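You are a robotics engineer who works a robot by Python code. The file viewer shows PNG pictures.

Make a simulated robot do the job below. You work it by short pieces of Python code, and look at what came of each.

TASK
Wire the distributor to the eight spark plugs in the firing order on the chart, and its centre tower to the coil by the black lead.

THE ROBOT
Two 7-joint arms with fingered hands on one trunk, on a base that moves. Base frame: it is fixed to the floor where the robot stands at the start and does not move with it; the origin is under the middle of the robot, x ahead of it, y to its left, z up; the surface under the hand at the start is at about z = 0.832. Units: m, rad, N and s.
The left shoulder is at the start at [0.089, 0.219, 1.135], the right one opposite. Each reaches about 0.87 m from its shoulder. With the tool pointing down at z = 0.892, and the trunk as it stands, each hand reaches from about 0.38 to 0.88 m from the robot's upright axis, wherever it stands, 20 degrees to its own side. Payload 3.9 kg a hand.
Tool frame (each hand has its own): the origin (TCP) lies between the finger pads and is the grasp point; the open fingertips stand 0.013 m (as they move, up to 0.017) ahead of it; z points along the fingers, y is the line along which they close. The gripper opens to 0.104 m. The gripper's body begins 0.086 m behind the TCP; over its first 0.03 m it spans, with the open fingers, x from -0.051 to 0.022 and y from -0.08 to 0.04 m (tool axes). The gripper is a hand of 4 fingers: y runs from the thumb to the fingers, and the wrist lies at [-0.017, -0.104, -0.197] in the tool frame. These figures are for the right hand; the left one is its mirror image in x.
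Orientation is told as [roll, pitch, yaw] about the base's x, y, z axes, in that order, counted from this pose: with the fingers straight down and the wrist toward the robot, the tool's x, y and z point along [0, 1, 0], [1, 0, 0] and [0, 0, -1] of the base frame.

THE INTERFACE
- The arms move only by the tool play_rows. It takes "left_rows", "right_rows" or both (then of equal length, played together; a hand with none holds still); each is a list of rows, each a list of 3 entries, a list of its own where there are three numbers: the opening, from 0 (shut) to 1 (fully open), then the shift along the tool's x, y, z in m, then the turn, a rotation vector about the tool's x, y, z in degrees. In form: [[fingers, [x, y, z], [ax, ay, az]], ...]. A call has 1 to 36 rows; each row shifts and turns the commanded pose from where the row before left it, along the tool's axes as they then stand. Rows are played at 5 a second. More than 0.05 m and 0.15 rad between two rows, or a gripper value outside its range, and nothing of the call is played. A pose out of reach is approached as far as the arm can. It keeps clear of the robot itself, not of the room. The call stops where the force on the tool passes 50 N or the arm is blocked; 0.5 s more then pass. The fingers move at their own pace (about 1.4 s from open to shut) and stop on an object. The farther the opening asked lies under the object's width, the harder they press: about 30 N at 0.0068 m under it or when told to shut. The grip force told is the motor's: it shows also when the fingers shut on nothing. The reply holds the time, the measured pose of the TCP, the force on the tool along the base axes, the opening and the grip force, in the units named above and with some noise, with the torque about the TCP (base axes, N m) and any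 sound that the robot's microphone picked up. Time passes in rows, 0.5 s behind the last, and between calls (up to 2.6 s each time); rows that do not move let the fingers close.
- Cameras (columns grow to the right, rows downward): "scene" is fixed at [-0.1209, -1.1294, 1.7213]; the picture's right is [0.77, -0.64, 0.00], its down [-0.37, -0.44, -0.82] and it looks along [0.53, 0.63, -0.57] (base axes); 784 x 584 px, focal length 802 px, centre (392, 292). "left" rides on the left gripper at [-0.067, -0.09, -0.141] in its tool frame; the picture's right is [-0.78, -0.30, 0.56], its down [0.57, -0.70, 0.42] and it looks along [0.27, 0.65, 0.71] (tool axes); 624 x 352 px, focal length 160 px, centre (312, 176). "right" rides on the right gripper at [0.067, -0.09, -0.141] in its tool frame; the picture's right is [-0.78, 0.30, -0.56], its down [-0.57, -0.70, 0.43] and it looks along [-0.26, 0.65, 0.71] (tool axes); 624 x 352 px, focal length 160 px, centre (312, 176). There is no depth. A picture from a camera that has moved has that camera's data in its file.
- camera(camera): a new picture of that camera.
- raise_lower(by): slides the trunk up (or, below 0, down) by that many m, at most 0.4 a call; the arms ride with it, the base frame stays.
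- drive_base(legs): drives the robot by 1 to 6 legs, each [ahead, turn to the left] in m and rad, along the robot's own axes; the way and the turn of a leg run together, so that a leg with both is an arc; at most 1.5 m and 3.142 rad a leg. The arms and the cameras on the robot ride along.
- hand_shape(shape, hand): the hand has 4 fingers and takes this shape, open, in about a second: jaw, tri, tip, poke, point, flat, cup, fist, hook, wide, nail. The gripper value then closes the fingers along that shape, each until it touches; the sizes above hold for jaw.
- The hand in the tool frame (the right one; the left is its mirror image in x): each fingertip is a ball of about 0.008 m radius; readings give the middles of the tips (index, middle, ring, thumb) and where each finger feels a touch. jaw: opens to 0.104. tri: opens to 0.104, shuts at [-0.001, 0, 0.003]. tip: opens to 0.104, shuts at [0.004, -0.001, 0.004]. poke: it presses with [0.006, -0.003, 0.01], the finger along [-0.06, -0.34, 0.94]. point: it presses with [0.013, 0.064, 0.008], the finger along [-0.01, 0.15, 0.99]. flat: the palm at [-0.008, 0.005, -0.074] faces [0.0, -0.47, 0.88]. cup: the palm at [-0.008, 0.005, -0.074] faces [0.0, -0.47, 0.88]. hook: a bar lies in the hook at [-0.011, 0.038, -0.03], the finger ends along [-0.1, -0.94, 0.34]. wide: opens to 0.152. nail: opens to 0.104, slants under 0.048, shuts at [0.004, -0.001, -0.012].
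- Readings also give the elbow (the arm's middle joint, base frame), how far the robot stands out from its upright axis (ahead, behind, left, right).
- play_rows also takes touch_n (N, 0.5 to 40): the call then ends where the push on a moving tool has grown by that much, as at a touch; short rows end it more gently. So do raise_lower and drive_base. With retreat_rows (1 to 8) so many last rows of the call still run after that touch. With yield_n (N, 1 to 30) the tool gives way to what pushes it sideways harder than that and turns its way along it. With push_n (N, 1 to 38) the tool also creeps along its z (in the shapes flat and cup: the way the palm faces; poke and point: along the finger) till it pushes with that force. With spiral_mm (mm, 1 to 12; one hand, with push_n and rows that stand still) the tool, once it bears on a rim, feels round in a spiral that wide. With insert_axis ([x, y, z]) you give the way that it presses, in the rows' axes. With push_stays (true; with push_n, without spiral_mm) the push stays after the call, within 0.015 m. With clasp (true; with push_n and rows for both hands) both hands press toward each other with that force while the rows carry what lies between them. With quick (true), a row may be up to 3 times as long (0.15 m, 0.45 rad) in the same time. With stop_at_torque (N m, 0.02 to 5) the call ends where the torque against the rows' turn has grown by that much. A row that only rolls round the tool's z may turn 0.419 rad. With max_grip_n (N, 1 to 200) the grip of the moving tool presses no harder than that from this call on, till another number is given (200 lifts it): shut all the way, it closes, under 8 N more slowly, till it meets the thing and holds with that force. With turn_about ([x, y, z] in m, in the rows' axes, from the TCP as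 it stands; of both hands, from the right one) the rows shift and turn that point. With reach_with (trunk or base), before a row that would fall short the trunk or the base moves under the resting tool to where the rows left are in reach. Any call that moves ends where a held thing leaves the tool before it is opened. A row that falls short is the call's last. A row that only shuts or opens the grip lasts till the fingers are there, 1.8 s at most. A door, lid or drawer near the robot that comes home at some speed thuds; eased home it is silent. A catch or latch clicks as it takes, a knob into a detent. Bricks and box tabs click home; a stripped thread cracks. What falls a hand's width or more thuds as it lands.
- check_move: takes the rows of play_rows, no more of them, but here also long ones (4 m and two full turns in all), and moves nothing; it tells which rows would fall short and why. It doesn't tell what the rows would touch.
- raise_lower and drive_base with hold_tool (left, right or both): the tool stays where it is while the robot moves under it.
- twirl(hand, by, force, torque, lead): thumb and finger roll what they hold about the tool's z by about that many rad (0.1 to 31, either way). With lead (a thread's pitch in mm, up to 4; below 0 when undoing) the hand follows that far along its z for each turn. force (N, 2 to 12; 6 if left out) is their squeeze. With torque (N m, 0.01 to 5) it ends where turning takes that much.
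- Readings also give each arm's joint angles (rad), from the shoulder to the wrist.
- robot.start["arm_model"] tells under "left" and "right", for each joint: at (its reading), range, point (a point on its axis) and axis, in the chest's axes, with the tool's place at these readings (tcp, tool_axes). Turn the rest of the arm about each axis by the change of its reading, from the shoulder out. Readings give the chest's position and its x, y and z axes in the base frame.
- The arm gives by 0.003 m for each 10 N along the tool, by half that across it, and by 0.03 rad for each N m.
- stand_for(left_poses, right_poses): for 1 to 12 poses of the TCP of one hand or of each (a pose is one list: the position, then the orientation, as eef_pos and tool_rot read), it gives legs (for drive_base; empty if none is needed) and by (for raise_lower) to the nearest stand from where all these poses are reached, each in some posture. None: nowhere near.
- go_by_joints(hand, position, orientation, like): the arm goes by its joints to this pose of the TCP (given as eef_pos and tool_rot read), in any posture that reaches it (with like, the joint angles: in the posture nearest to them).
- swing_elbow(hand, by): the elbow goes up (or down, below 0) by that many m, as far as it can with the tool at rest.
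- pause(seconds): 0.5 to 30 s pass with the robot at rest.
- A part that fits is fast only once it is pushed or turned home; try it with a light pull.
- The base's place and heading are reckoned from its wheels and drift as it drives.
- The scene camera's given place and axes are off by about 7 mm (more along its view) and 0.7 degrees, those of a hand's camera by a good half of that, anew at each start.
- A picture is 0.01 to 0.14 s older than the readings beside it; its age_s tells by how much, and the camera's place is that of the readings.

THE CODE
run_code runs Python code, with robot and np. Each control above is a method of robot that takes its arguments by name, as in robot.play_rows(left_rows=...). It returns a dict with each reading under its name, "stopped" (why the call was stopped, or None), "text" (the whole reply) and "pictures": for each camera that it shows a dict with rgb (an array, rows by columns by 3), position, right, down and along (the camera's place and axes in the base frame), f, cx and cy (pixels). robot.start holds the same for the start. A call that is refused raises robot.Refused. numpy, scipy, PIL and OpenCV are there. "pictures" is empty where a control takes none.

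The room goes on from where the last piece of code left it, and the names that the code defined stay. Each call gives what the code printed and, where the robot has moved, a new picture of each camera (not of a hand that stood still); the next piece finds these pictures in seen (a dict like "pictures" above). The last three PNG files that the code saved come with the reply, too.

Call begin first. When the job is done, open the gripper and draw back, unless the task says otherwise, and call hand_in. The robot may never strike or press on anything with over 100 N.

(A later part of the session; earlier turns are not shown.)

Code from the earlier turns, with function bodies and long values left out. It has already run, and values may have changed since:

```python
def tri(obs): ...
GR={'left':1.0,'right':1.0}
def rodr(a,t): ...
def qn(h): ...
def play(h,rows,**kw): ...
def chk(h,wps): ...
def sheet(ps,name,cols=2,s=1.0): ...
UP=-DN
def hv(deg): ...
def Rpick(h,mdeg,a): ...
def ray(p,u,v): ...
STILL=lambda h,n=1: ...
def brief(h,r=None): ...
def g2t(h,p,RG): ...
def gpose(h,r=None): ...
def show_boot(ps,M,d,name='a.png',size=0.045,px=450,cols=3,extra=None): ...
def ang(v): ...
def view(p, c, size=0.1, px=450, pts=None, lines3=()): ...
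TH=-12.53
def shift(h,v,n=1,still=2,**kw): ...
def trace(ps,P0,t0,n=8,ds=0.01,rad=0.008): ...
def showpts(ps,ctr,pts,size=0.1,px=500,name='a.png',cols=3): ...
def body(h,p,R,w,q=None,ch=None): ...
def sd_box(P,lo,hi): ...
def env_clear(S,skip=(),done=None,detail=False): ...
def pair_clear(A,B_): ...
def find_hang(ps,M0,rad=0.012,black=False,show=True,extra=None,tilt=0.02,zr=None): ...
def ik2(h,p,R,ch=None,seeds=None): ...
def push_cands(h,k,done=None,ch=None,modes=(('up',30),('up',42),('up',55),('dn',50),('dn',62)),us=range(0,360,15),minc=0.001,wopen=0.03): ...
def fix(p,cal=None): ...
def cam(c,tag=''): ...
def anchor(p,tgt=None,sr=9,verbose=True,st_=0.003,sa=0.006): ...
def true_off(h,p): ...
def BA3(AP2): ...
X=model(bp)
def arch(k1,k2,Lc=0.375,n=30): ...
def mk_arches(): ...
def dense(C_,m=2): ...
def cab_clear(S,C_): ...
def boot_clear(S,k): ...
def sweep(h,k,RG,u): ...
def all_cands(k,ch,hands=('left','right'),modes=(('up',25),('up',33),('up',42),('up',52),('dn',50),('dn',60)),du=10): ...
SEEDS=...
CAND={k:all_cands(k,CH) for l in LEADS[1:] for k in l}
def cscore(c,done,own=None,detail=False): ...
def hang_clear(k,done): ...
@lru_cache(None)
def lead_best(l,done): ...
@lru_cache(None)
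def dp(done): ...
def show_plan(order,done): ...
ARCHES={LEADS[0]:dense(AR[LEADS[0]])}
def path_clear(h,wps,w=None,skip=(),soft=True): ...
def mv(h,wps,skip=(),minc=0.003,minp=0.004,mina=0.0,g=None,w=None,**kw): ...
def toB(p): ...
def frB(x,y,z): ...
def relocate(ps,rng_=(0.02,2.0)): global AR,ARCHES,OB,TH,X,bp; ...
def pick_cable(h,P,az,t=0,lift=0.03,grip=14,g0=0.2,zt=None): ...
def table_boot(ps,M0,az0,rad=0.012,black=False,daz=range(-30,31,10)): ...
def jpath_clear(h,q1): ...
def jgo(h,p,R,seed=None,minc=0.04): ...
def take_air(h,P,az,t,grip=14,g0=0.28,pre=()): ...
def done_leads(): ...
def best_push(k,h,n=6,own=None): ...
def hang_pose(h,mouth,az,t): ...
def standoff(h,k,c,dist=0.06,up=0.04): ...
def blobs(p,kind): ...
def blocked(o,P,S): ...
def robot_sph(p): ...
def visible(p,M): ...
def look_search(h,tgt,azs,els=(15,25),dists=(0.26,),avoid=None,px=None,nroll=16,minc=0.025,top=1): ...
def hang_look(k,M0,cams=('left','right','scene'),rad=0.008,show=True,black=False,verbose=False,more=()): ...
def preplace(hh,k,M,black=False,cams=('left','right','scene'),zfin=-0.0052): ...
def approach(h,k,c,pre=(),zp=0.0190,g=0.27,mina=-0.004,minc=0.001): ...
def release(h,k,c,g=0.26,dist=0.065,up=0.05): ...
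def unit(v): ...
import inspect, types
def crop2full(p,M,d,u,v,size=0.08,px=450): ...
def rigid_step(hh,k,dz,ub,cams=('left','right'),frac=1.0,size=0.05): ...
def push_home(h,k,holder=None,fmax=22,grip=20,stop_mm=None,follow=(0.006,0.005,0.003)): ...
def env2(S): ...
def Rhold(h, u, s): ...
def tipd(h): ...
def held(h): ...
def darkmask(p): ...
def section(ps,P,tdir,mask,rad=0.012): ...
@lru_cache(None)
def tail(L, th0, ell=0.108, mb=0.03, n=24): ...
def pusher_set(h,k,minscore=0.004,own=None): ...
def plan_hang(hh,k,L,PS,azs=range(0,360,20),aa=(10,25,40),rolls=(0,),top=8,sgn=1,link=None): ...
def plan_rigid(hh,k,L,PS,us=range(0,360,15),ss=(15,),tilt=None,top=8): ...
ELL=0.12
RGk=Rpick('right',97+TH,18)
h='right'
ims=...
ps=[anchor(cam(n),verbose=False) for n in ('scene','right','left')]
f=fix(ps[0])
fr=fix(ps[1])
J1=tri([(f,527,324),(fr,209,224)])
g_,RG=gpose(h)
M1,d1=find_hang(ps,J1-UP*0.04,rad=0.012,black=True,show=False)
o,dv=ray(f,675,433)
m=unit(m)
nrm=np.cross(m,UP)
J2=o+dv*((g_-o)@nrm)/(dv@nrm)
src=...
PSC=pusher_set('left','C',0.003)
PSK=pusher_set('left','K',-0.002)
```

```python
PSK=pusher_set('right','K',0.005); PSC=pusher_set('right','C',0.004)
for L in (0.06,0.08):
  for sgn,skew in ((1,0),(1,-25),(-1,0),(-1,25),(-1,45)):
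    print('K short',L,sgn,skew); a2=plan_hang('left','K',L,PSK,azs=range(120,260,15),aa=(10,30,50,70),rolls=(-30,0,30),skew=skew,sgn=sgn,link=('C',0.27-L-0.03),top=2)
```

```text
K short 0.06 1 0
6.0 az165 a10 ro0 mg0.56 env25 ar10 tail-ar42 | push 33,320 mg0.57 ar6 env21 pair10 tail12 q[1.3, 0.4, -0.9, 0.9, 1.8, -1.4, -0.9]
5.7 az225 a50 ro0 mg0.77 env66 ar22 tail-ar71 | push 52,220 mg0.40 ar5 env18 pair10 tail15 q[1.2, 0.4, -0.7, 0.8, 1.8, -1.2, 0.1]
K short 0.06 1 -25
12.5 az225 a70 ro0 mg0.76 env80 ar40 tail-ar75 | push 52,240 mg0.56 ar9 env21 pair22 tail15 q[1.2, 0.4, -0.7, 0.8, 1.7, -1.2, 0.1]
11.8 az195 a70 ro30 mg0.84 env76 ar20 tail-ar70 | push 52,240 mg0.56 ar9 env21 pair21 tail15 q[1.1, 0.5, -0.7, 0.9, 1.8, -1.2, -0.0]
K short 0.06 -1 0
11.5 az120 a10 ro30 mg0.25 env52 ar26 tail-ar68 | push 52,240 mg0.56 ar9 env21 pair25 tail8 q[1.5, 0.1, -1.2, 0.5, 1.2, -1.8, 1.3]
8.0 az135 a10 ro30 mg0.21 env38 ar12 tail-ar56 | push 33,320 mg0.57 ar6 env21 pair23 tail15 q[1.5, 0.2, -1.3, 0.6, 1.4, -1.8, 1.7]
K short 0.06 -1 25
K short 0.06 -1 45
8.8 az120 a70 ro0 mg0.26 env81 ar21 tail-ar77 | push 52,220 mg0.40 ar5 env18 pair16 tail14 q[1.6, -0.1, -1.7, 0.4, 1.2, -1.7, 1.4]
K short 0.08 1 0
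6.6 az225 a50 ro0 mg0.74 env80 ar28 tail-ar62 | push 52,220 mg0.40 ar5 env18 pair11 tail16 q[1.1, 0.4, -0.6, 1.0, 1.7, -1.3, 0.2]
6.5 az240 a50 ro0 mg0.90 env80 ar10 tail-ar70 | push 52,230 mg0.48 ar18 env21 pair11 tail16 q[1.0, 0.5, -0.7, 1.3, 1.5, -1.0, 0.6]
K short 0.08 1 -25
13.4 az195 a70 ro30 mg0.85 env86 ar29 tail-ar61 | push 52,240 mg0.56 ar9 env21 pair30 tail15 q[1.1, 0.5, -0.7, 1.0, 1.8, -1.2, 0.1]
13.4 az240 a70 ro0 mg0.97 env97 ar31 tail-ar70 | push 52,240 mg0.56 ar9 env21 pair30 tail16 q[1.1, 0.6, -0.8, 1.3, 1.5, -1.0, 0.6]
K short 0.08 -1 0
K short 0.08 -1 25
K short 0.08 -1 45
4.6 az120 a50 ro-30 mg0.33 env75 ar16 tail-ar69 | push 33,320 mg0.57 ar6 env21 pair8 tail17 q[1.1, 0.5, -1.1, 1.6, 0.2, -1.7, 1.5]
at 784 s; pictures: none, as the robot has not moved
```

```python
print('C long'); a1=plan_hang('left','C',0.21,PSC,azs=range(0,360,15),aa=(15,30,45),rolls=(-25,0,25),skew=-25,sgn=-1,top=6)
out=[]
T_,_=tail(0.185,0,ELL); i=int(round(0.105/0.185*24)); xo,zo=T_[i]; sl=np.degrees(np.arctan2(*(T_[i+1]-T_[i-1])[::-1])); print(xo,zo,sl)
for Hp in (frB(0.55,-0.43,1.16),frB(0.55,-0.35,1.2)):
  for azm in (130,150,170,190):
    m=hv(azm+TH); cd=m*np.cos(np.radians(sl))-UP*np.sin(np.radians(sl))
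    for rr in (-30,-15,0):
        RGr=rodr(m,np.radians(rr))@Rpick('right',azm+TH,18); pr,Rr=g2t('right',Hp,RGr); mgr,qr=ik2('right',pr,Rr,None,[qn('right')]+SEEDS['right'][:1])
        if mgr<0.2: continue
        SR=body('right',pr,Rr,0.024,qr)
        for rl in (0,20,40):
            RGl=rodr(cd,np.radians(rl))@Rpick('left',azm+TH,-25-sl); pl,Rl=g2t('left',Hp-m*xo+UP*zo,RGl); SL=body('left',pl,Rl,0.028)
            if pair_clear(SL,SR)<0.003 or env_clear(SL)[0]<0.015: continue
            mgl,ql=ik2('left',pl,Rl,None,[qn('left')]+SEEDS['left'][:1])
            if mgl<0.2: continue
            SL=body('left',pl,Rl,0.028,ql); out.append((round(float(pair_clear(SL,SR)),3),toB(Hp).round(2).tolist(),azm,rr,rl,round(float(mgr),2),round(float(mgl),2),round(float(env_clear(SL)[0]),3),round(float(min(cab_clear(SL,C_) for C_ in ARCHES.values())),3),qr.round(1).tolist(),ql.round(1).tolist()))
out.sort(key=lambda o:-o[0])
for o in out[:22]: print(o)
```

```text
C long
13.5 az15 a15 ro-25 mg0.65 env120 ar47 tail-ar11 | push 25,270 mg0.52 ar16 env12 pair58 tail19 q[1.1, 1.1, -1.1, 1.9, 0.4, -0.3, 0.5]
13.5 az0 a30 ro-25 mg0.58 env137 ar65 tail-ar15 | push 25,270 mg0.52 ar16 env12 pair66 tail18 q[0.8, 0.9, -0.8, 1.9, 1.0, -0.3, -0.5]
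13.5 az345 a30 ro-25 mg0.77 env138 ar67 tail-ar15 | push 25,270 mg0.52 ar16 env12 pair86 tail14 q[0.8, 0.6, -0.4, 1.7, 1.7, -0.7, -1.3]
13.5 az345 a30 ro0 mg0.62 env144 ar64 tail-ar15 | push 25,270 mg0.52 ar16 env12 pair51 tail14 q[1.0, 0.7, -0.7, 1.9, 1.0, -0.7, -0.7]
13.5 az330 a45 ro-25 mg1.09 env149 ar50 tail-ar28 | push 25,270 mg0.52 ar16 env12 pair64 tail11 q[0.9, 0.8, -0.9, 1.4, -0.3, 0.8, 0.6]
13.5 az345 a45 ro-25 mg0.90 env153 ar72 tail-ar25 | push 25,270 mg0.52 ar16 env12 pair59 tail16 q[0.8, 0.8, -0.7, 1.6, -0.6, 0.5, 0.7]
0.09685823196582313 -0.0429590896429703 -38.27911112255574
(0.039, [0.55, -0.43, 1.16], 170, -30, 40, 0.46, 0.76, 0.128, 0.082, [0.6, 1.3, -0.2, 1.7, 2.4, -1.4, -0.6], [1.4, 0.4, -1.0, 1.2, 1.8, -0.7, -0.1])
(0.039, [0.55, -0.43, 1.16], 190, -30, 40, 0.29, 0.87, 0.145, 0.067, [0.9, 1.1, -0.3, 1.4, 2.4, -1.7, -0.7], [1.5, 0.7, -1.5, 1.6, 0.9, -0.3, 1.2])
(0.039, [0.55, -0.35, 1.2], 150, -30, 40, 0.4, 0.65, 0.073, 0.087, [0.7, 1.6, -0.4, 2.1, 2.3, -0.8, -0.1], [1.4, 0.2, -0.7, 0.9, 2.0, -1.3, -0.6])
(0.039, [0.55, -0.35, 1.2], 170, -30, 40, 0.55, 0.93, 0.111, 0.072, [0.8, 1.2, -0.3, 1.8, 2.3, -1.2, -0.4], [1.3, 0.6, -0.9, 1.4, 1.9, -0.8, -0.1])
(0.039, [0.55, -0.35, 1.2], 190, -30, 40, 0.4, 0.69, 0.129, 0.066, [1.0, 1.0, -0.4, 1.5, 2.4, -1.6, -0.5], [1.6, 0.9, -1.4, 1.8, 1.4, -0.3, 0.9])
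(0.033, [0.55, -0.43, 1.16], 170, -15, 40, 0.53, 0.76, 0.128, 0.082, [0.9, 1.4, -0.5, 1.7, 2.3, -1.4, -0.5], [1.4, 0.4, -1.0, 1.2, 1.8, -0.7, -0.1])
(0.033, [0.55, -0.43, 1.16], 190, -15, 40, 0.32, 0.87, 0.145, 0.067, [1.1, 1.2, -0.6, 1.5, 2.4, -1.7, -0.7], [1.5, 0.7, -1.5, 1.6, 0.9, -0.3, 1.2])
(0.033, [0.55, -0.35, 1.2], 150, -15, 40, 0.45, 0.65, 0.073, 0.087, [1.0, 1.5, -0.6, 2.1, 2.2, -1.0, 0.1], [1.4, 0.2, -0.7, 0.9, 2.0, -1.3, -0.6])
(0.033, [0.55, -0.35, 1.2], 170, -15, 40, 0.62, 0.93, 0.111, 0.072, [1.0, 1.3, -0.5, 1.8, 2.2, -1.3, -0.2], [1.3, 0.6, -0.9, 1.4, 1.9, -0.8, -0.1])
(0.033, [0.55, -0.35, 1.2], 190, -15, 40, 0.39, 0.69, 0.129, 0.066, [1.2, 1.1, -0.6, 1.6, 2.3, -1.6, -0.5], [1.6, 0.9, -1.4, 1.8, 1.4, -0.3, 0.9])
(0.029, [0.55, -0.43, 1.16], 170, -30, 20, 0.46, 0.54, 0.096, 0.088, [0.6, 1.3, -0.2, 1.7, 2.4, -1.4, -0.6], [1.6, 0.1, -0.9, 0.8, 1.9, -1.1, -0.4])
(0.029, [0.55, -0.43, 1.16], 190, -30, 20, 0.29, 0.91, 0.127, 0.075, [0.9, 1.1, -0.3, 1.4, 2.4, -1.7, -0.7], [1.6, 0.5, -1.2, 1.4, 1.7, -0.7, 0.3])
(0.029, [0.55, -0.35, 1.2], 170, -30, 20, 0.55, 0.82, 0.096, 0.073, [0.8, 1.2, -0.3, 1.8, 2.3, -1.2, -0.4], [1.5, 0.4, -0.9, 1.1, 2.0, -1.2, -0.3])
(0.029, [0.55, -0.35, 1.2], 190, -30, 20, 0.4, 0.97, 0.112, 0.069, [1.0, 1.0, -0.4, 1.5, 2.4, -1.6, -0.5], [1.5, 0.7, -1.2, 1.5, 1.8, -0.8, 0.2])
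(0.022, [0.55, -0.43, 1.16], 170, -15, 20, 0.53, 0.54, 0.096, 0.088, [0.9, 1.4, -0.5, 1.7, 2.3, -1.4, -0.5], [1.6, 0.1, -0.9, 0.8, 1.9, -1.1, -0.4])
(0.022, [0.55, -0.43, 1.16], 170, 0, 40, 0.54, 0.76, 0.128, 0.082, [1.2, 1.4, -0.7, 1.8, 2.2, -1.5, -0.3], [1.4, 0.4, -1.0, 1.2, 1.8, -0.7, -0.1])
(0.022, [0.55, -0.43, 1.16], 190, -15, 20, 0.32, 0.91, 0.127, 0.075, [1.1, 1.2, -0.6, 1.5, 2.4, -1.7, -0.7], [1.6, 0.5, -1.2, 1.4, 1.7, -0.7, 0.3])
(0.022, [0.55, -0.43, 1.16], 190, 0, 40, 0.33, 0.87, 0.145, 0.067, [1.3, 1.3, -0.8, 1.6, 2.3, -1.7, -0.6], [1.5, 0.7, -1.5, 1.6, 0.9, -0.3, 1.2])
(0.022, [0.55, -0.35, 1.2], 150, 0, 40, 0.55, 0.65, 0.073, 0.087, [1.3, 1.4, -0.8, 2.0, 2.0, -1.3, 0.2], [1.4, 0.2, -0.7, 0.9, 2.0, -1.3, -0.6])
(0.022, [0.55, -0.35, 1.2], 170, -15, 20, 0.62, 0.82, 0.096, 0.073, [1.0, 1.3, -0.5, 1.8, 2.2, -1.3, -0.2], [1.5, 0.4, -0.9, 1.1, 2.0, -1.2, -0.3])
(0.022, [0.55, -0.35, 1.2], 170, 0, 40, 0.55, 0.93, 0.111, 0.072, [1.3, 1.2, -0.8, 1.8, 2.2, -1.5, -0.1], [1.3, 0.6, -0.9, 1.4, 1.9, -0.8, -0.1])
(0.022, [0.55, -0.35, 1.2], 190, -15, 20, 0.39, 0.97, 0.112, 0.069, [1.2, 1.1, -0.6, 1.6, 2.3, -1.6, -0.5], [1.5, 0.7, -1.2, 1.5, 1.8, -0.8, 0.2])
at 784 s; pictures: none, as the robot has not moved
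```

```python
Hp=frB(0.55,-0.37,1.19); m=hv(170+TH); RGr=rodr(m,np.radians(-20))@Rpick('right',170+TH,18)
r=mv('right',[g2t('right',frB(0.75,-0.48,1.17),RGk),g2t('right',Hp,RGr)],step=0.012,astep=0.05,touch_n=4); held('right'); brief('right'); print(tipd('right'))
play('right',STILL('right',5))
ps=[anchor(cam(n),verbose=False) for n in ('scene','left','right')]
cabp=Hp-m*T_[:,:1]+UP*T_[:,1:]
showpts(ps,Hp-m*0.06-UP*0.04,cabp[::3],0.16,600)
```

```text
right p=[0.461, -0.4808, 1.1928] rpy=[ 22.2 -15.4  54.1] F=[0.18, 0.72, -0.31] w=0.0005 gf=11.9 q=[1.07, 1.38, -0.64, 1.79, 2.43, -1.23, -0.4] 
0.0183
at 802 s; pictures: scene, right, a.png
```

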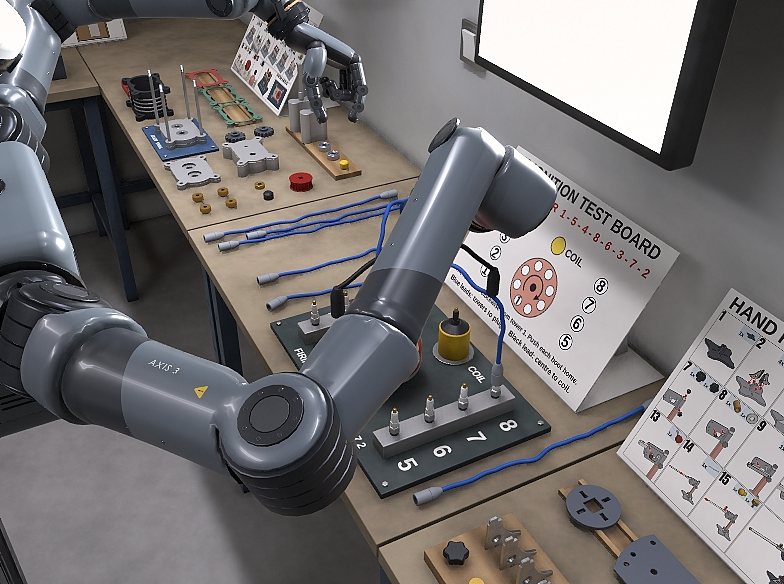

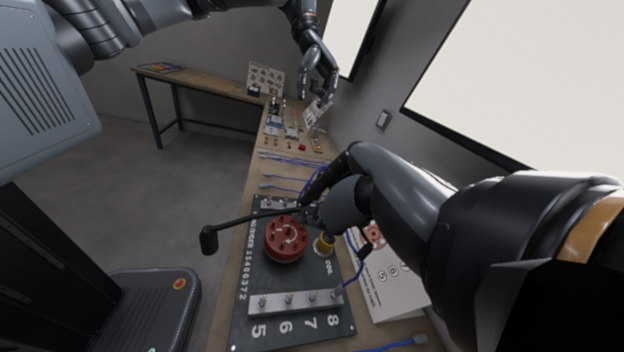

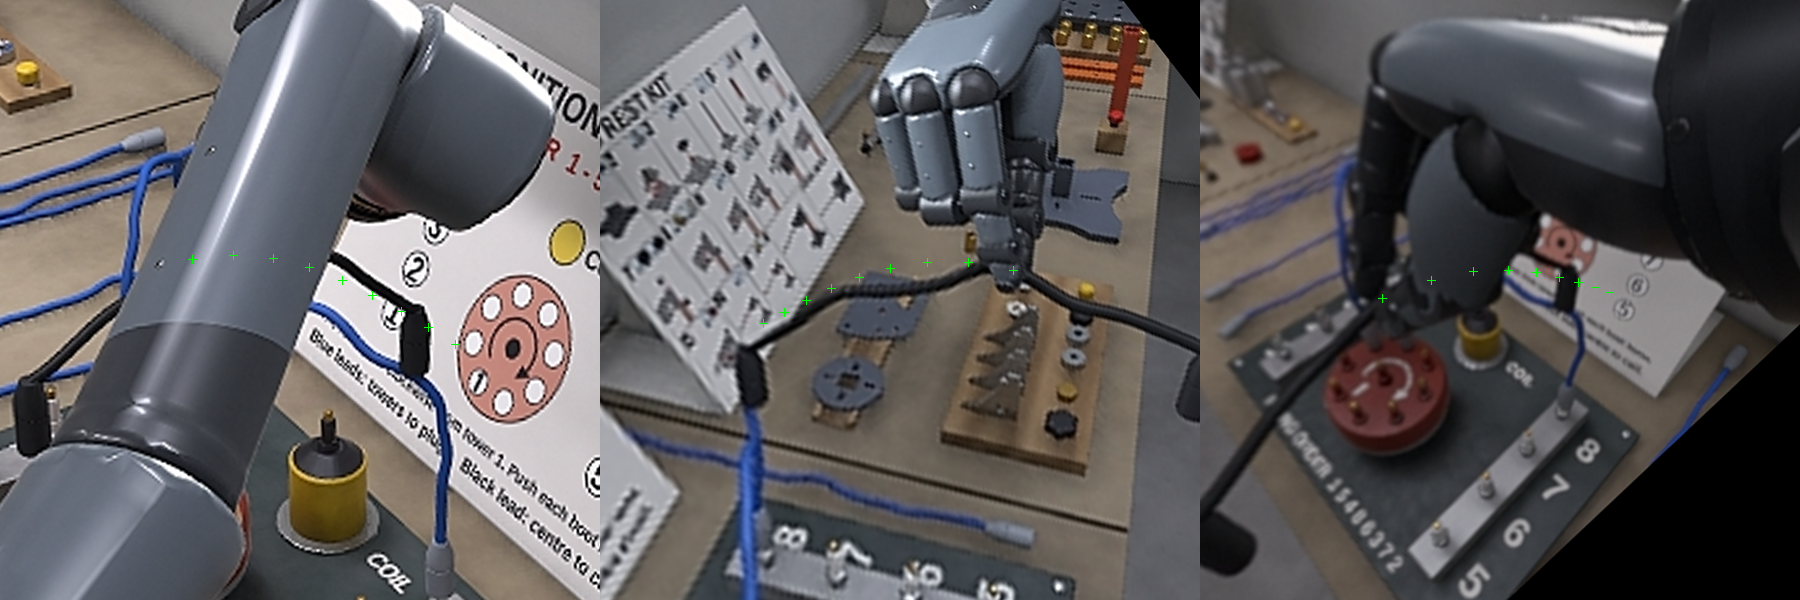

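```python
def darkmask(p):
    im=p['rgb'].astype(np.float32); lum=im.mean(2)
    return np.clip((62-lum)/25,0,1)*(np.abs(im[...,2]-im[...,0])<20)
exec(inspect.getsource(trace).replace('rad=0.008):','rad=0.008,mask=None):').replace('bluemask(p)','(mask or bluemask)(p)'),globals())
Jg=tri([(fix(ps[0]),494,268),(fix(ps[2]),361,247)]); M2,d2=find_hang(ps,Jg-UP*0.04,rad=0.012,black=True,show=False); J2=M2+UP*0.040; print(toB(J2))
g_=gpose('right')[0]; cd=unit(g_-J2); Pt=J2+cd*0.08+UP*0.008
def Rtake(h,cd,skew,roll):
    # cd: direction of the cable toward the camera side of the hand; skew>0 points the fingers toward it
    RG=Rpick(h,ang(cd),np.degrees(np.arcsin(cd[2]))+skew); return rodr(cd,np.radians(roll))@RG
RGl=Rtake('left',cd,-25,30); wp=g2t('left',Pt-RGl[:,2]*0.07,RGl)
print(path_clear('left',[wp],w=0.028),path_clear('left',[wp,g2t('left',Pt,RGl)],w=0.028))
mv('left',[wp],g=0.27,minp=0.015,step=0.02,exact=True)
l2=anchor(cam('left'),verbose=False)
TR,sc_=trace([ps[1],l2],J2,cd,n=13,mask=darkmask); print(sc_)
showpts([ps[0],ps[1],l2],Pt,TR,0.1,600)
```

```text
hang [ 0.6022 -0.5048  1.0619] [-0.0009  0.0019  1.    ] [1.2, 0.95, 0.95] [1.22, 0.98, 0.99]
[ 0.698  -0.3651  1.1019]
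(0.1322, 'light', 0.0164, 0.47, 0.1222, 'T4') (0.1322, 'light', 0.0101, 0.47, 0.0774, 'T4')
[0.9, 0.95, 0.97, 0.9, 0.75, 0.63, 0.81, 0.81, 0.82, 0.85, 0.9, 0.91, 0.87]
at 807 s; pictures: scene, left, a.png
```

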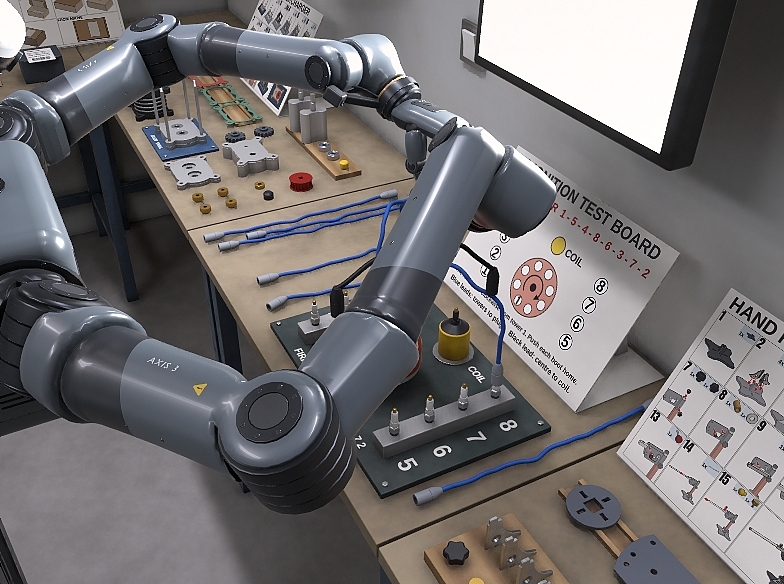

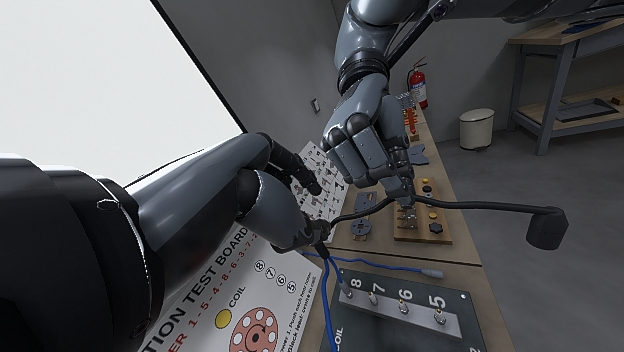

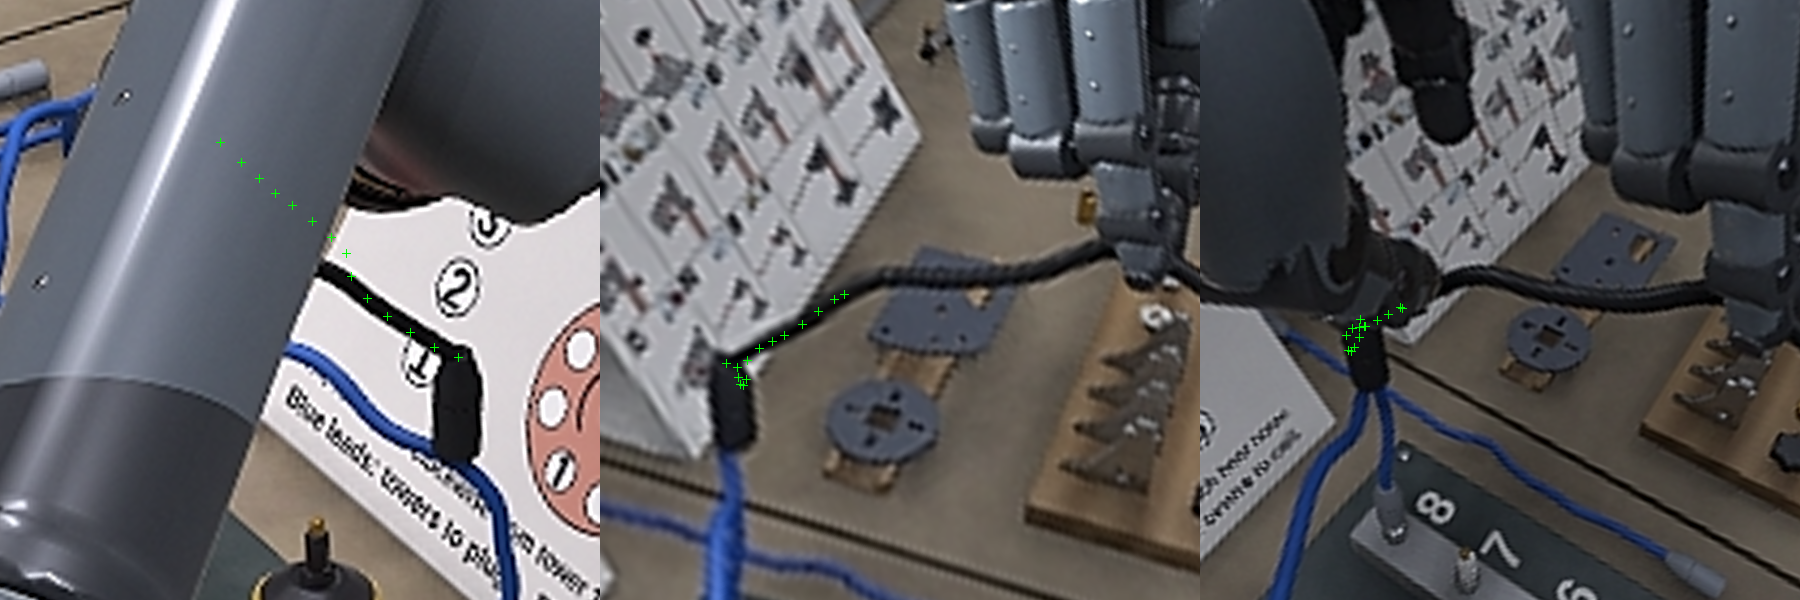

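```python
RGv=Rtake('left',cd,-25,65); wv=g2t('left',Pt-RGv[:,2]*0.09-cd*0.06+UP*0.03,RGv)
print(path_clear('left',[wv],w=0.028))
mv('left',[wv],minp=0.012,mina=0.015,step=0.02,exact=True)
l3=anchor(cam('left'),verbose=False)
print([toB(fix(p)['position']).round(2) for p in (ps[1],l2,l3)])
TR,sc_=trace([ps[1],l3],J2+UP*0.002,cd,n=13,rad=0.006,mask=darkmask); print(sc_)
showpts([ps[0],ps[1],l2,l3],Pt,TR,0.1,480,cols=4)
```

```text
(0.1218, 'light', 0.0311, 0.63, 0.0886, 'T4')
[array([ 0.52, -0.08,  1.41]), array([ 0.54, -0.23,  1.32]), array([ 0.54, -0.18,  1.25])]
[0.84, 0.79, 0.82, 0.81, 0.92, 0.88, 0.9, 0.78, 0.71, 0.8, 0.79, 0.8, 0.82]
at 811 s; pictures: scene, left, a.png
```

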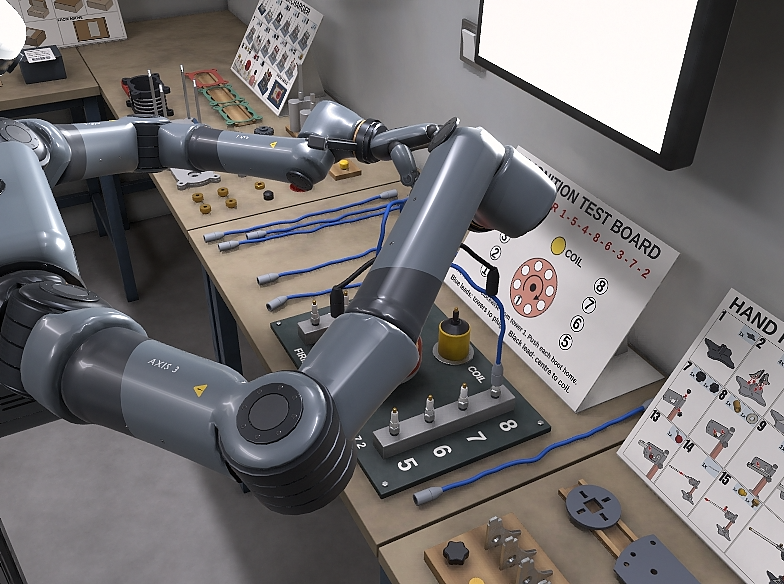

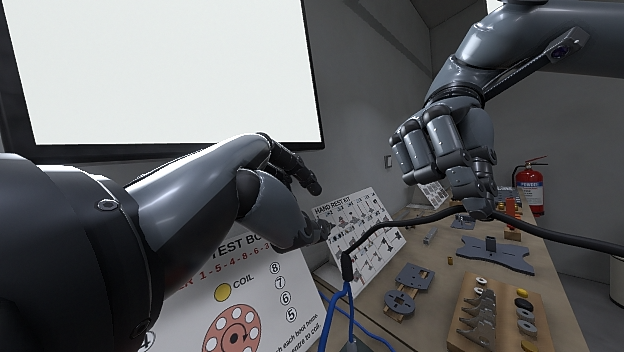

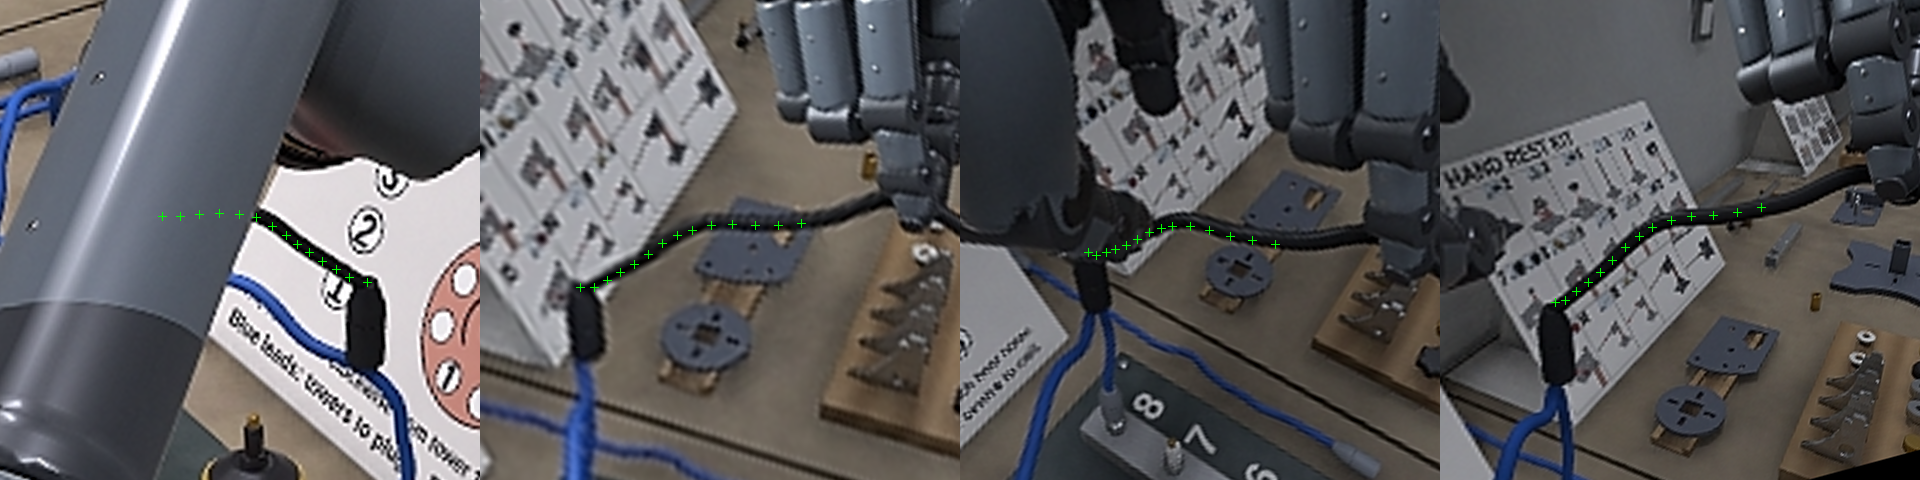

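```python
print(toB(TR).round(3)[[0,3,5,6,7,8,9,11,13]])
Pt=TR[7].copy(); cd=unit(TR[9]-TR[4]); print(cd,np.degrees(np.arcsin(cd[2])),ang(cd)-TH)
RGl=Rtake('left',cd,-25,30); z=RGl[:,2]
wps=[g2t('left',Pt-z*0.06,RGl),g2t('left',Pt-z*0.02,RGl)]; print(path_clear('left',wps+[g2t('left',Pt,RGl)],w=0.028))
mv('left',wps,g=0.27,minp=0.006,exact=True,step=0.015)
l4=cam('left')
mv('left',[g2t('left',Pt+z*0.002,RGl)],step=0.005,exact=True,minp=0.004)
l5=cam('left'); g_=gpose('left')[0]
sheet(showpts([l4],Pt,TR[4:],0.05,500,None)+showpts([l5,cam('right'),cam('scene')],Pt,[g_],0.05,500,None),'a.png',4)
```

```text
[[ 0.698 -0.365  1.104]
 [ 0.675 -0.363  1.122]
 [ 0.661 -0.364  1.136]
 [ 0.655 -0.365  1.143]
 [ 0.648 -0.365  1.15 ]
 [ 0.64  -0.363  1.156]
 [ 0.632 -0.364  1.161]
 [ 0.613 -0.363  1.167]
 [ 0.594 -0.364  1.173]]
[-0.7315  0.1538  0.6643] 41.6263653528712 180.5592387998012
(0.0886, 'light', 0.042, 0.18, 0.0678, 'T4')
at 818 s; pictures: scene, left, a.png
```

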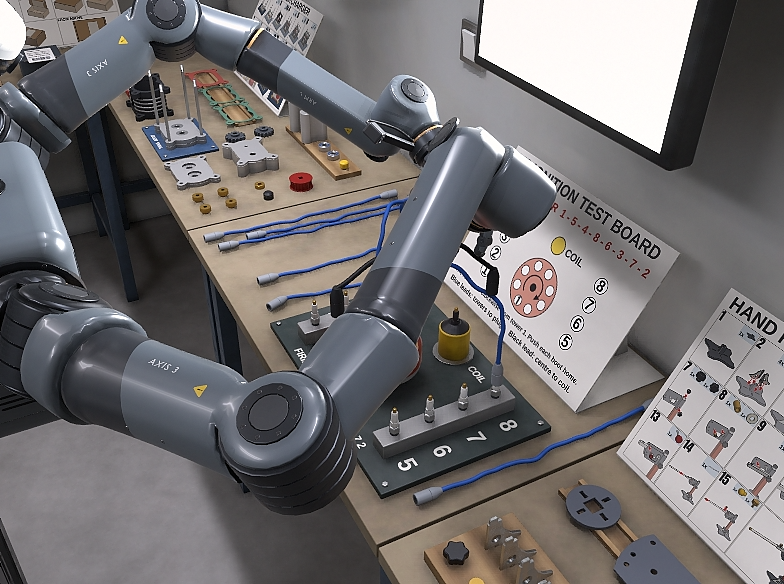

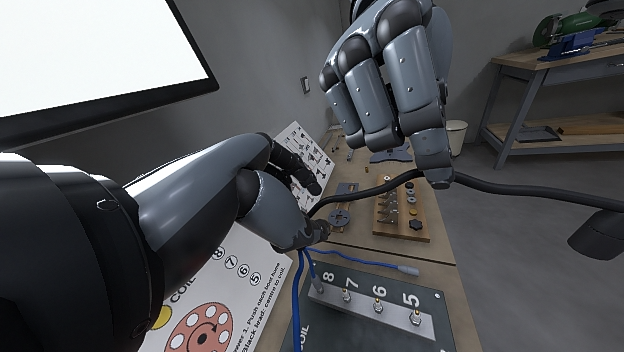

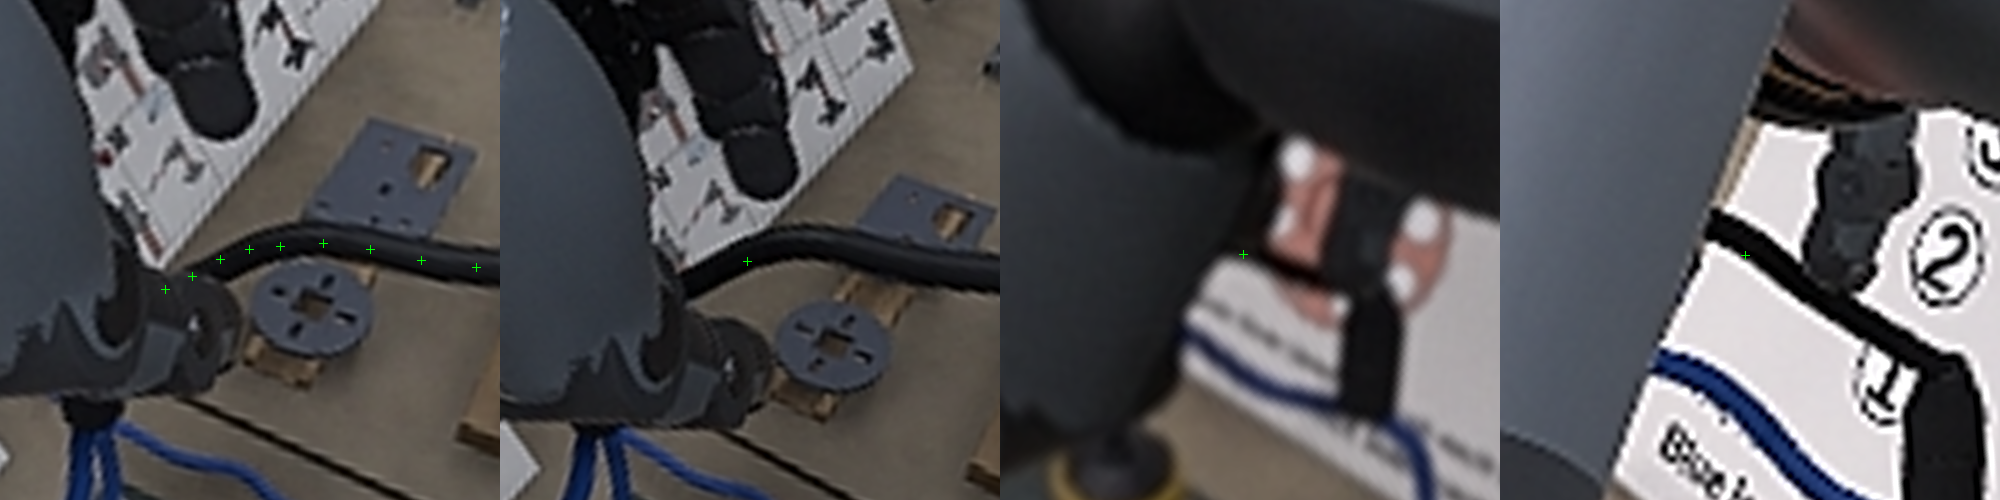

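```python
GR['left']=0.0; r=play('left',STILL('left',4),max_grip_n=14); print(tipd('left'),r['left_fingertips'][0],r['left_fingertips'][3],r.get('left_mean force'))
shift('left',UP*0.012+cd*0.004,4,5); print(tipd('left'),tipd('right'))
g_=gpose('left')[0]; showpts([cam('left'),cam('right'),cam('scene')],g_,[g_],0.06)
```

```text
0.0193 [-0.007, 0.0055, 0.0045] [0.0006, -0.0122, 0.0038] [-0.11, 0.09, 0.17]
0.0193 0.0183
at 823 s; pictures: scene, left, a.png
```

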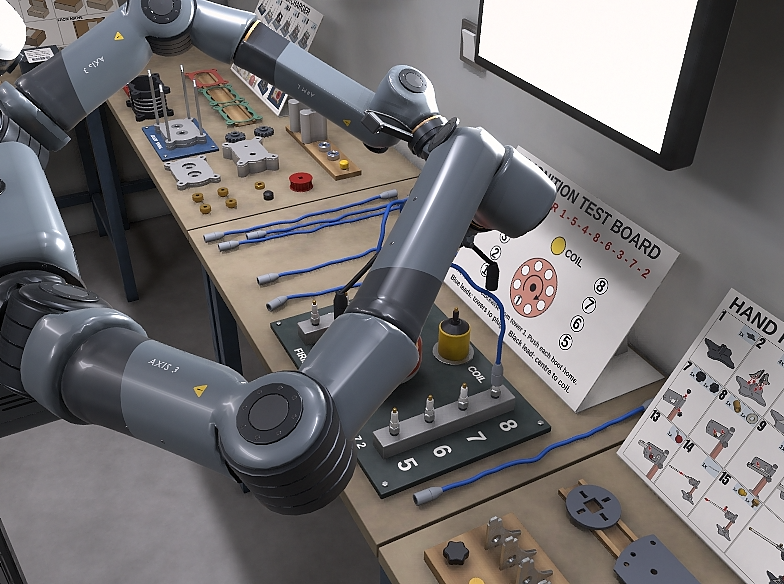

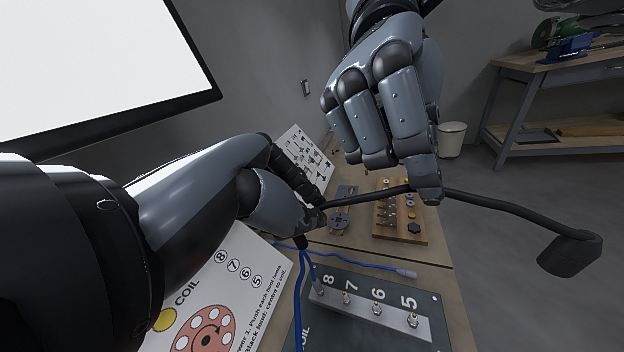

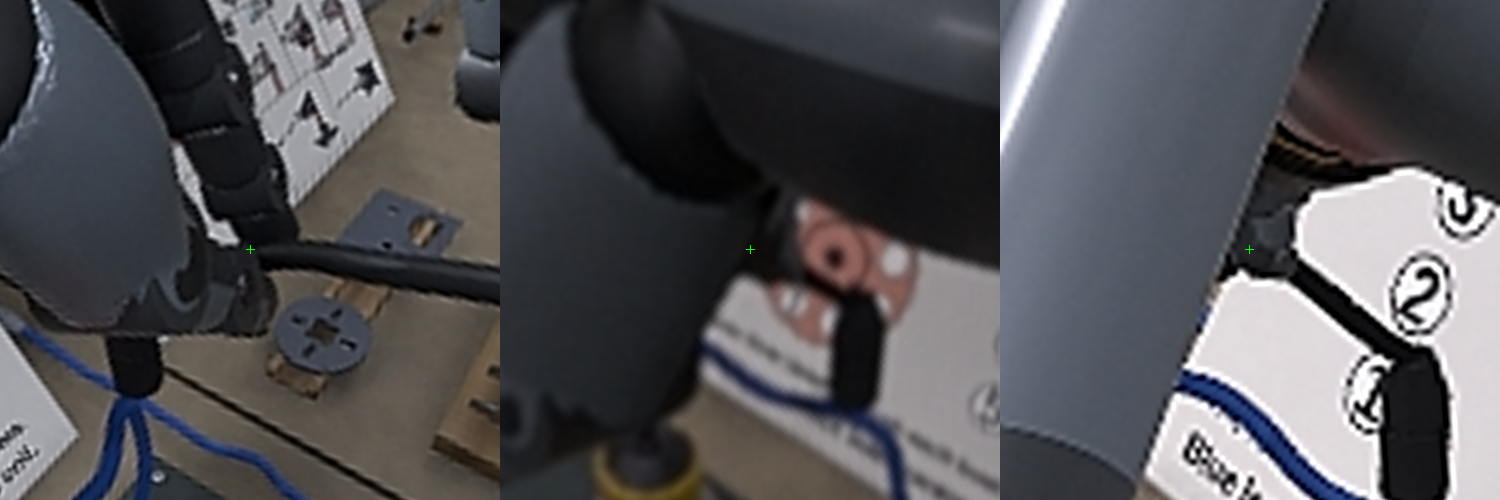

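```python
GR['right']=0.27; play('right',STILL('right',3)); held('left')
g_,RG=gpose('right'); z=RG[:,2]
mv('right',[g2t('right',g_-z*0.03+hv(TH+270)*0.01,RG),g2t('right',g_-z*0.05+hv(TH+270)*0.08+hv(TH+180)*0.02,RG)],step=0.012,minp=0.005); held('left')
c=[c for c in CAND['C'] if c['h']=='right' and c['mode']=='up' and c['beta']==25 and c['ub']==260][0]; k='C'
ps=[anchor(cam(n),verbose=False) for n in ('scene','left','right')]; gl=gpose('left')[0]
showpts(ps,gl+hv(TH+180)*0.08-UP*0.02,[gl],0.18,600)
```

```text
at 828 s; pictures: scene, right, a.png
```

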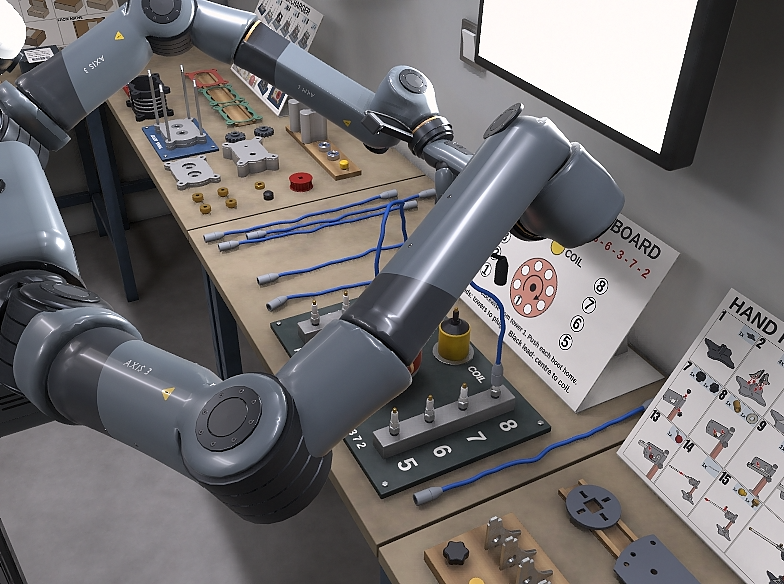

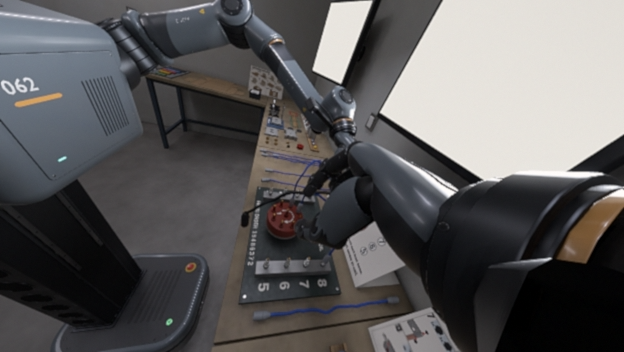

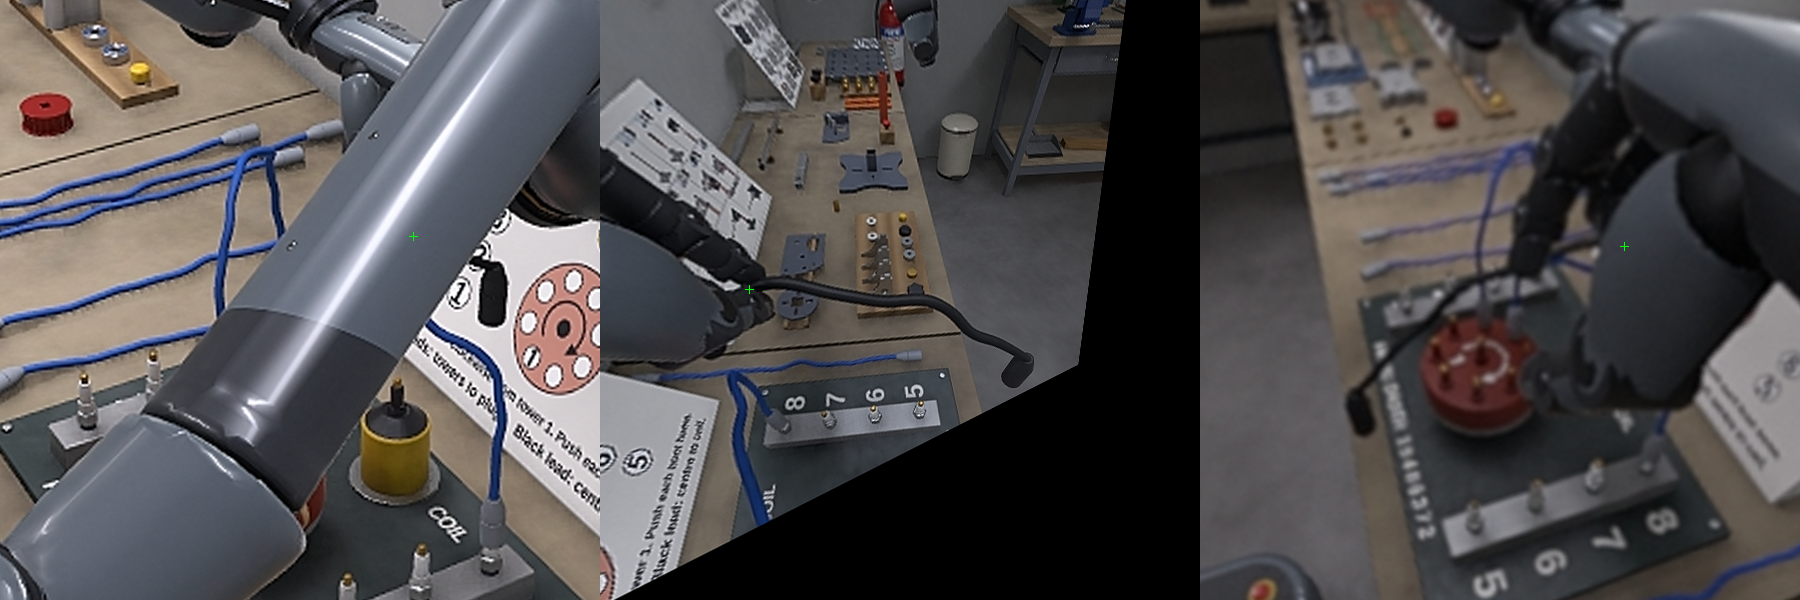

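```python
def vpix(p,ctr,size,px,u,v):
    vw=view(p,ctr,size,px); return (vw,u,v)
ctr=gl+hv(TH+180)*0.08-UP*0.02
Jg=tri([vpix(ps[1],ctr,0.18,600,1024-600,358),vpix(ps[2],ctr,0.18,600,1352-1200,392)])
M1,_=find_hang(ps[1:],Jg-UP*0.04,rad=0.012,black=True,show=False); print('long',toB(M1+UP*0.041)-toB(gl))
M2,_=find_hang(ps[:2],J2-UP*0.03,rad=0.025,black=True,show=False); print('short',toB(M2+UP*0.041)-toB(gl))
print('G axes (board)',[toB(gl+gpose('left')[1][:,i])-toB(gl) for i in range(3)])
for t0 in (0,10,20,30): print(t0,tail(0.22,t0,ELL)[0][-1].round(3))
line=X['C']+UP*np.arange(0.03,0.25,0.01)[:,None]
pr,Rr=look_search('right',X['C']+UP*0.01,(270,285,300),els=(15,25),avoid=line)
print(toB(pr),path_clear('right',[(pr,Rr)]))
```

```text
hang [ 0.3808 -0.4402  1.032 ] [-0.0035  0.0048  1.    ] [1.02, 1.01] [1.03, 1.04]
long [-0.1775  0.0156 -0.0885]
hang [ 0.6047 -0.5153  1.0859] [-0. -0.  1.] [1.31, 0.53] [1.31, 0.53]
short [ 0.0573 -0.0095 -0.0346]
G axes (board) [array([ 0.9197,  0.2233, -0.323 ]), array([ 0.3407, -0.8628,  0.3735]), array([-0.1953, -0.4536, -0.8695])]
0 [ 0.157 -0.142]
10 [ 0.17  -0.124]
20 [ 0.181 -0.103]
30 [ 0.191 -0.08 ]
[]
Traceback (most recent call last):
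  File "code153", line 10, in <module>
    pr,Rr=look_search('right',X['C']+UP*0.01,(270,285,300),els=(15,25),avoid=line)
          ~~~~~~~~~~~^^^^^^^^^^^^^^^^^^^^^^^^^^^^^^^^^^^^^^^^^^^^^^^^^^^^^^^^^^^^^
  File "code85", line 43, in look_search
    if not out: raise Abort('no look pose')
                ^^^^^^^^^^^^^^^^^^^^^^^^^^^
Abort: no look pose
at 828 s; pictures: none, as the robot has not moved
```

```python
print('C long'); a1=plan_hang('left','C',0.22,PSC,azs=range(0,360,15),aa=(25,40,55),rolls=(-25,0,25),skew=-3,sgn=-1,top=10)
print('K short'); a2=plan_hang('left','K',0.068,PSK,azs=range(165,270,15),aa=(40,55,70),rolls=(-20,0,20,40),skew=-12,sgn=1,link=('C',0.17),top=6)
```

```text
C long
13.5 az0 a25 ro-25 mg0.89 env103 ar87 tail-ar16 | push 25,270 mg0.52 ar16 env12 pair116 tail18 q[1.1, 0.9, -0.8, 1.6, 1.8, -0.7, -0.8]
13.5 az0 a25 ro0 mg0.84 env103 ar84 tail-ar16 | push 25,270 mg0.52 ar16 env12 pair101 tail18 q[1.4, 0.9, -1.0, 1.7, 1.4, -0.9, -0.4]
13.5 az0 a25 ro25 mg0.80 env101 ar80 tail-ar16 | push 25,270 mg0.52 ar16 env12 pair90 tail18 q[1.7, 0.7, -1.3, 1.6, 1.3, -1.2, -0.2]
13.5 az15 a25 ro-25 mg0.65 env109 ar75 tail-ar19 | push 25,270 mg0.52 ar16 env12 pair99 tail20 q[1.2, 1.1, -1.0, 1.9, 1.4, -0.5, -0.2]
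13.5 az15 a25 ro0 mg0.71 env102 ar84 tail-ar19 | push 25,270 mg0.52 ar16 env12 pair91 tail20 q[1.4, 1.0, -1.1, 1.8, 1.2, -0.9, 0.0]
13.5 az15 a25 ro25 mg0.70 env91 ar87 tail-ar19 | push 25,270 mg0.52 ar16 env12 pair87 tail20 q[1.7, 0.7, -1.3, 1.6, 1.2, -1.3, 0.1]
13.5 az30 a25 ro0 mg0.61 env109 ar66 tail-ar23 | push 25,270 mg0.52 ar16 env12 pair83 tail21 q[1.5, 1.0, -1.2, 1.9, 1.0, -1.0, 0.4]
13.5 az30 a25 ro25 mg0.60 env90 ar70 tail-ar23 | push 25,270 mg0.52 ar16 env12 pair86 tail21 q[1.8, 0.8, -1.4, 1.6, 1.2, -1.4, 0.3]
13.5 az45 a25 ro0 mg0.53 env124 ar56 tail-ar24 | push 25,270 mg0.52 ar16 env12 pair78 tail23 q[1.6, 1.1, -1.4, 2.0, 0.9, -1.2, 0.7]
13.5 az345 a25 ro-25 mg0.88 env95 ar75 tail-ar16 | push 25,270 mg0.52 ar16 env12 pair110 tail14 q[1.1, 0.6, -0.5, 1.3, 1.8, -1.1, -1.1]
K short
13.4 az255 a70 ro-20 mg0.73 env77 ar31 tail-ar80 | push 52,240 mg0.56 ar9 env21 pair30 tail16 q[1.2, 0.4, -0.5, 0.8, 1.6, -1.3, 0.4]
12.9 az225 a70 ro0 mg0.32 env79 ar37 tail-ar72 | push 52,240 mg0.56 ar9 env21 pair25 tail15 q[1.3, 0.2, -0.4, 0.4, 1.6, -1.4, -0.0]
11.4 az255 a55 ro-20 mg0.78 env80 ar47 tail-ar82 | push 52,220 mg0.40 ar5 env18 pair21 tail17 q[1.2, 0.4, -0.8, 0.9, 1.5, -1.2, 0.6]
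10.8 az210 a70 ro20 mg0.74 env79 ar16 tail-ar69 | push 52,240 mg0.56 ar9 env21 pair23 tail15 q[1.1, 0.4, -0.5, 0.8, 1.8, -1.3, 0.1]
10.5 az240 a55 ro0 mg0.93 env82 ar17 tail-ar75 | push 52,220 mg0.40 ar5 env18 pair19 tail16 q[1.1, 0.5, -0.8, 1.3, 1.4, -1.0, 0.6]
10.0 az180 a40 ro20 mg0.56 env48 ar26 tail-ar47 | push 33,320 mg0.57 ar6 env21 pair17 tail13 q[1.2, 0.4, -0.5, 0.8, 1.7, -1.5, -0.5]
at 828 s; pictures: none, as the robot has not moved
```

```python
def hang_wp(hh,k,L,az,a,ro=0,skew=0,sgn=1,dz=0.05):
    T_,_=tail(L,-a,ELL); m=hv(az+TH); P=X[k]+UP*(0.042+dz)+m*T_[-1,0]-UP*T_[-1,1]
    RG=Rpick(hh,az+TH,a+skew) if sgn>0 else Rpick(hh,az+TH+180,skew-a); RG=rodr(m*np.cos(np.radians(a))+UP*np.sin(np.radians(a)),np.radians(ro))@RG
    return P,RG
P_,RG_=hang_wp('left','C',0.22,10,35,0,-3,-1,0.055); print(toB(P_))
gl,RGl=gpose('left')
mv('left',[g2t('left',gl+UP*0.05+hv(TH+90)*0.03,RGl),g2t('left',P_+hv(TH+200)*0.03+UP*0.01,RG_),g2t('left',P_,RG_)],step=0.012,astep=0.05,touch_n=4); held('left')
c=a1[0]['c']; print(c['beta'],c['ub'])
wp=standoff('right','C',c,0.13,0.08); print(path_clear('right',[wp]),chk('right',[wp]).split('\n')[0])
```

```text
[ 0.6942 -0.2051  1.2308]
25 270
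(0.105, 'P6', 0.155, 0.22, 0.0454, 'T4') every row is in reach
at 838 s; pictures: scene, left
```

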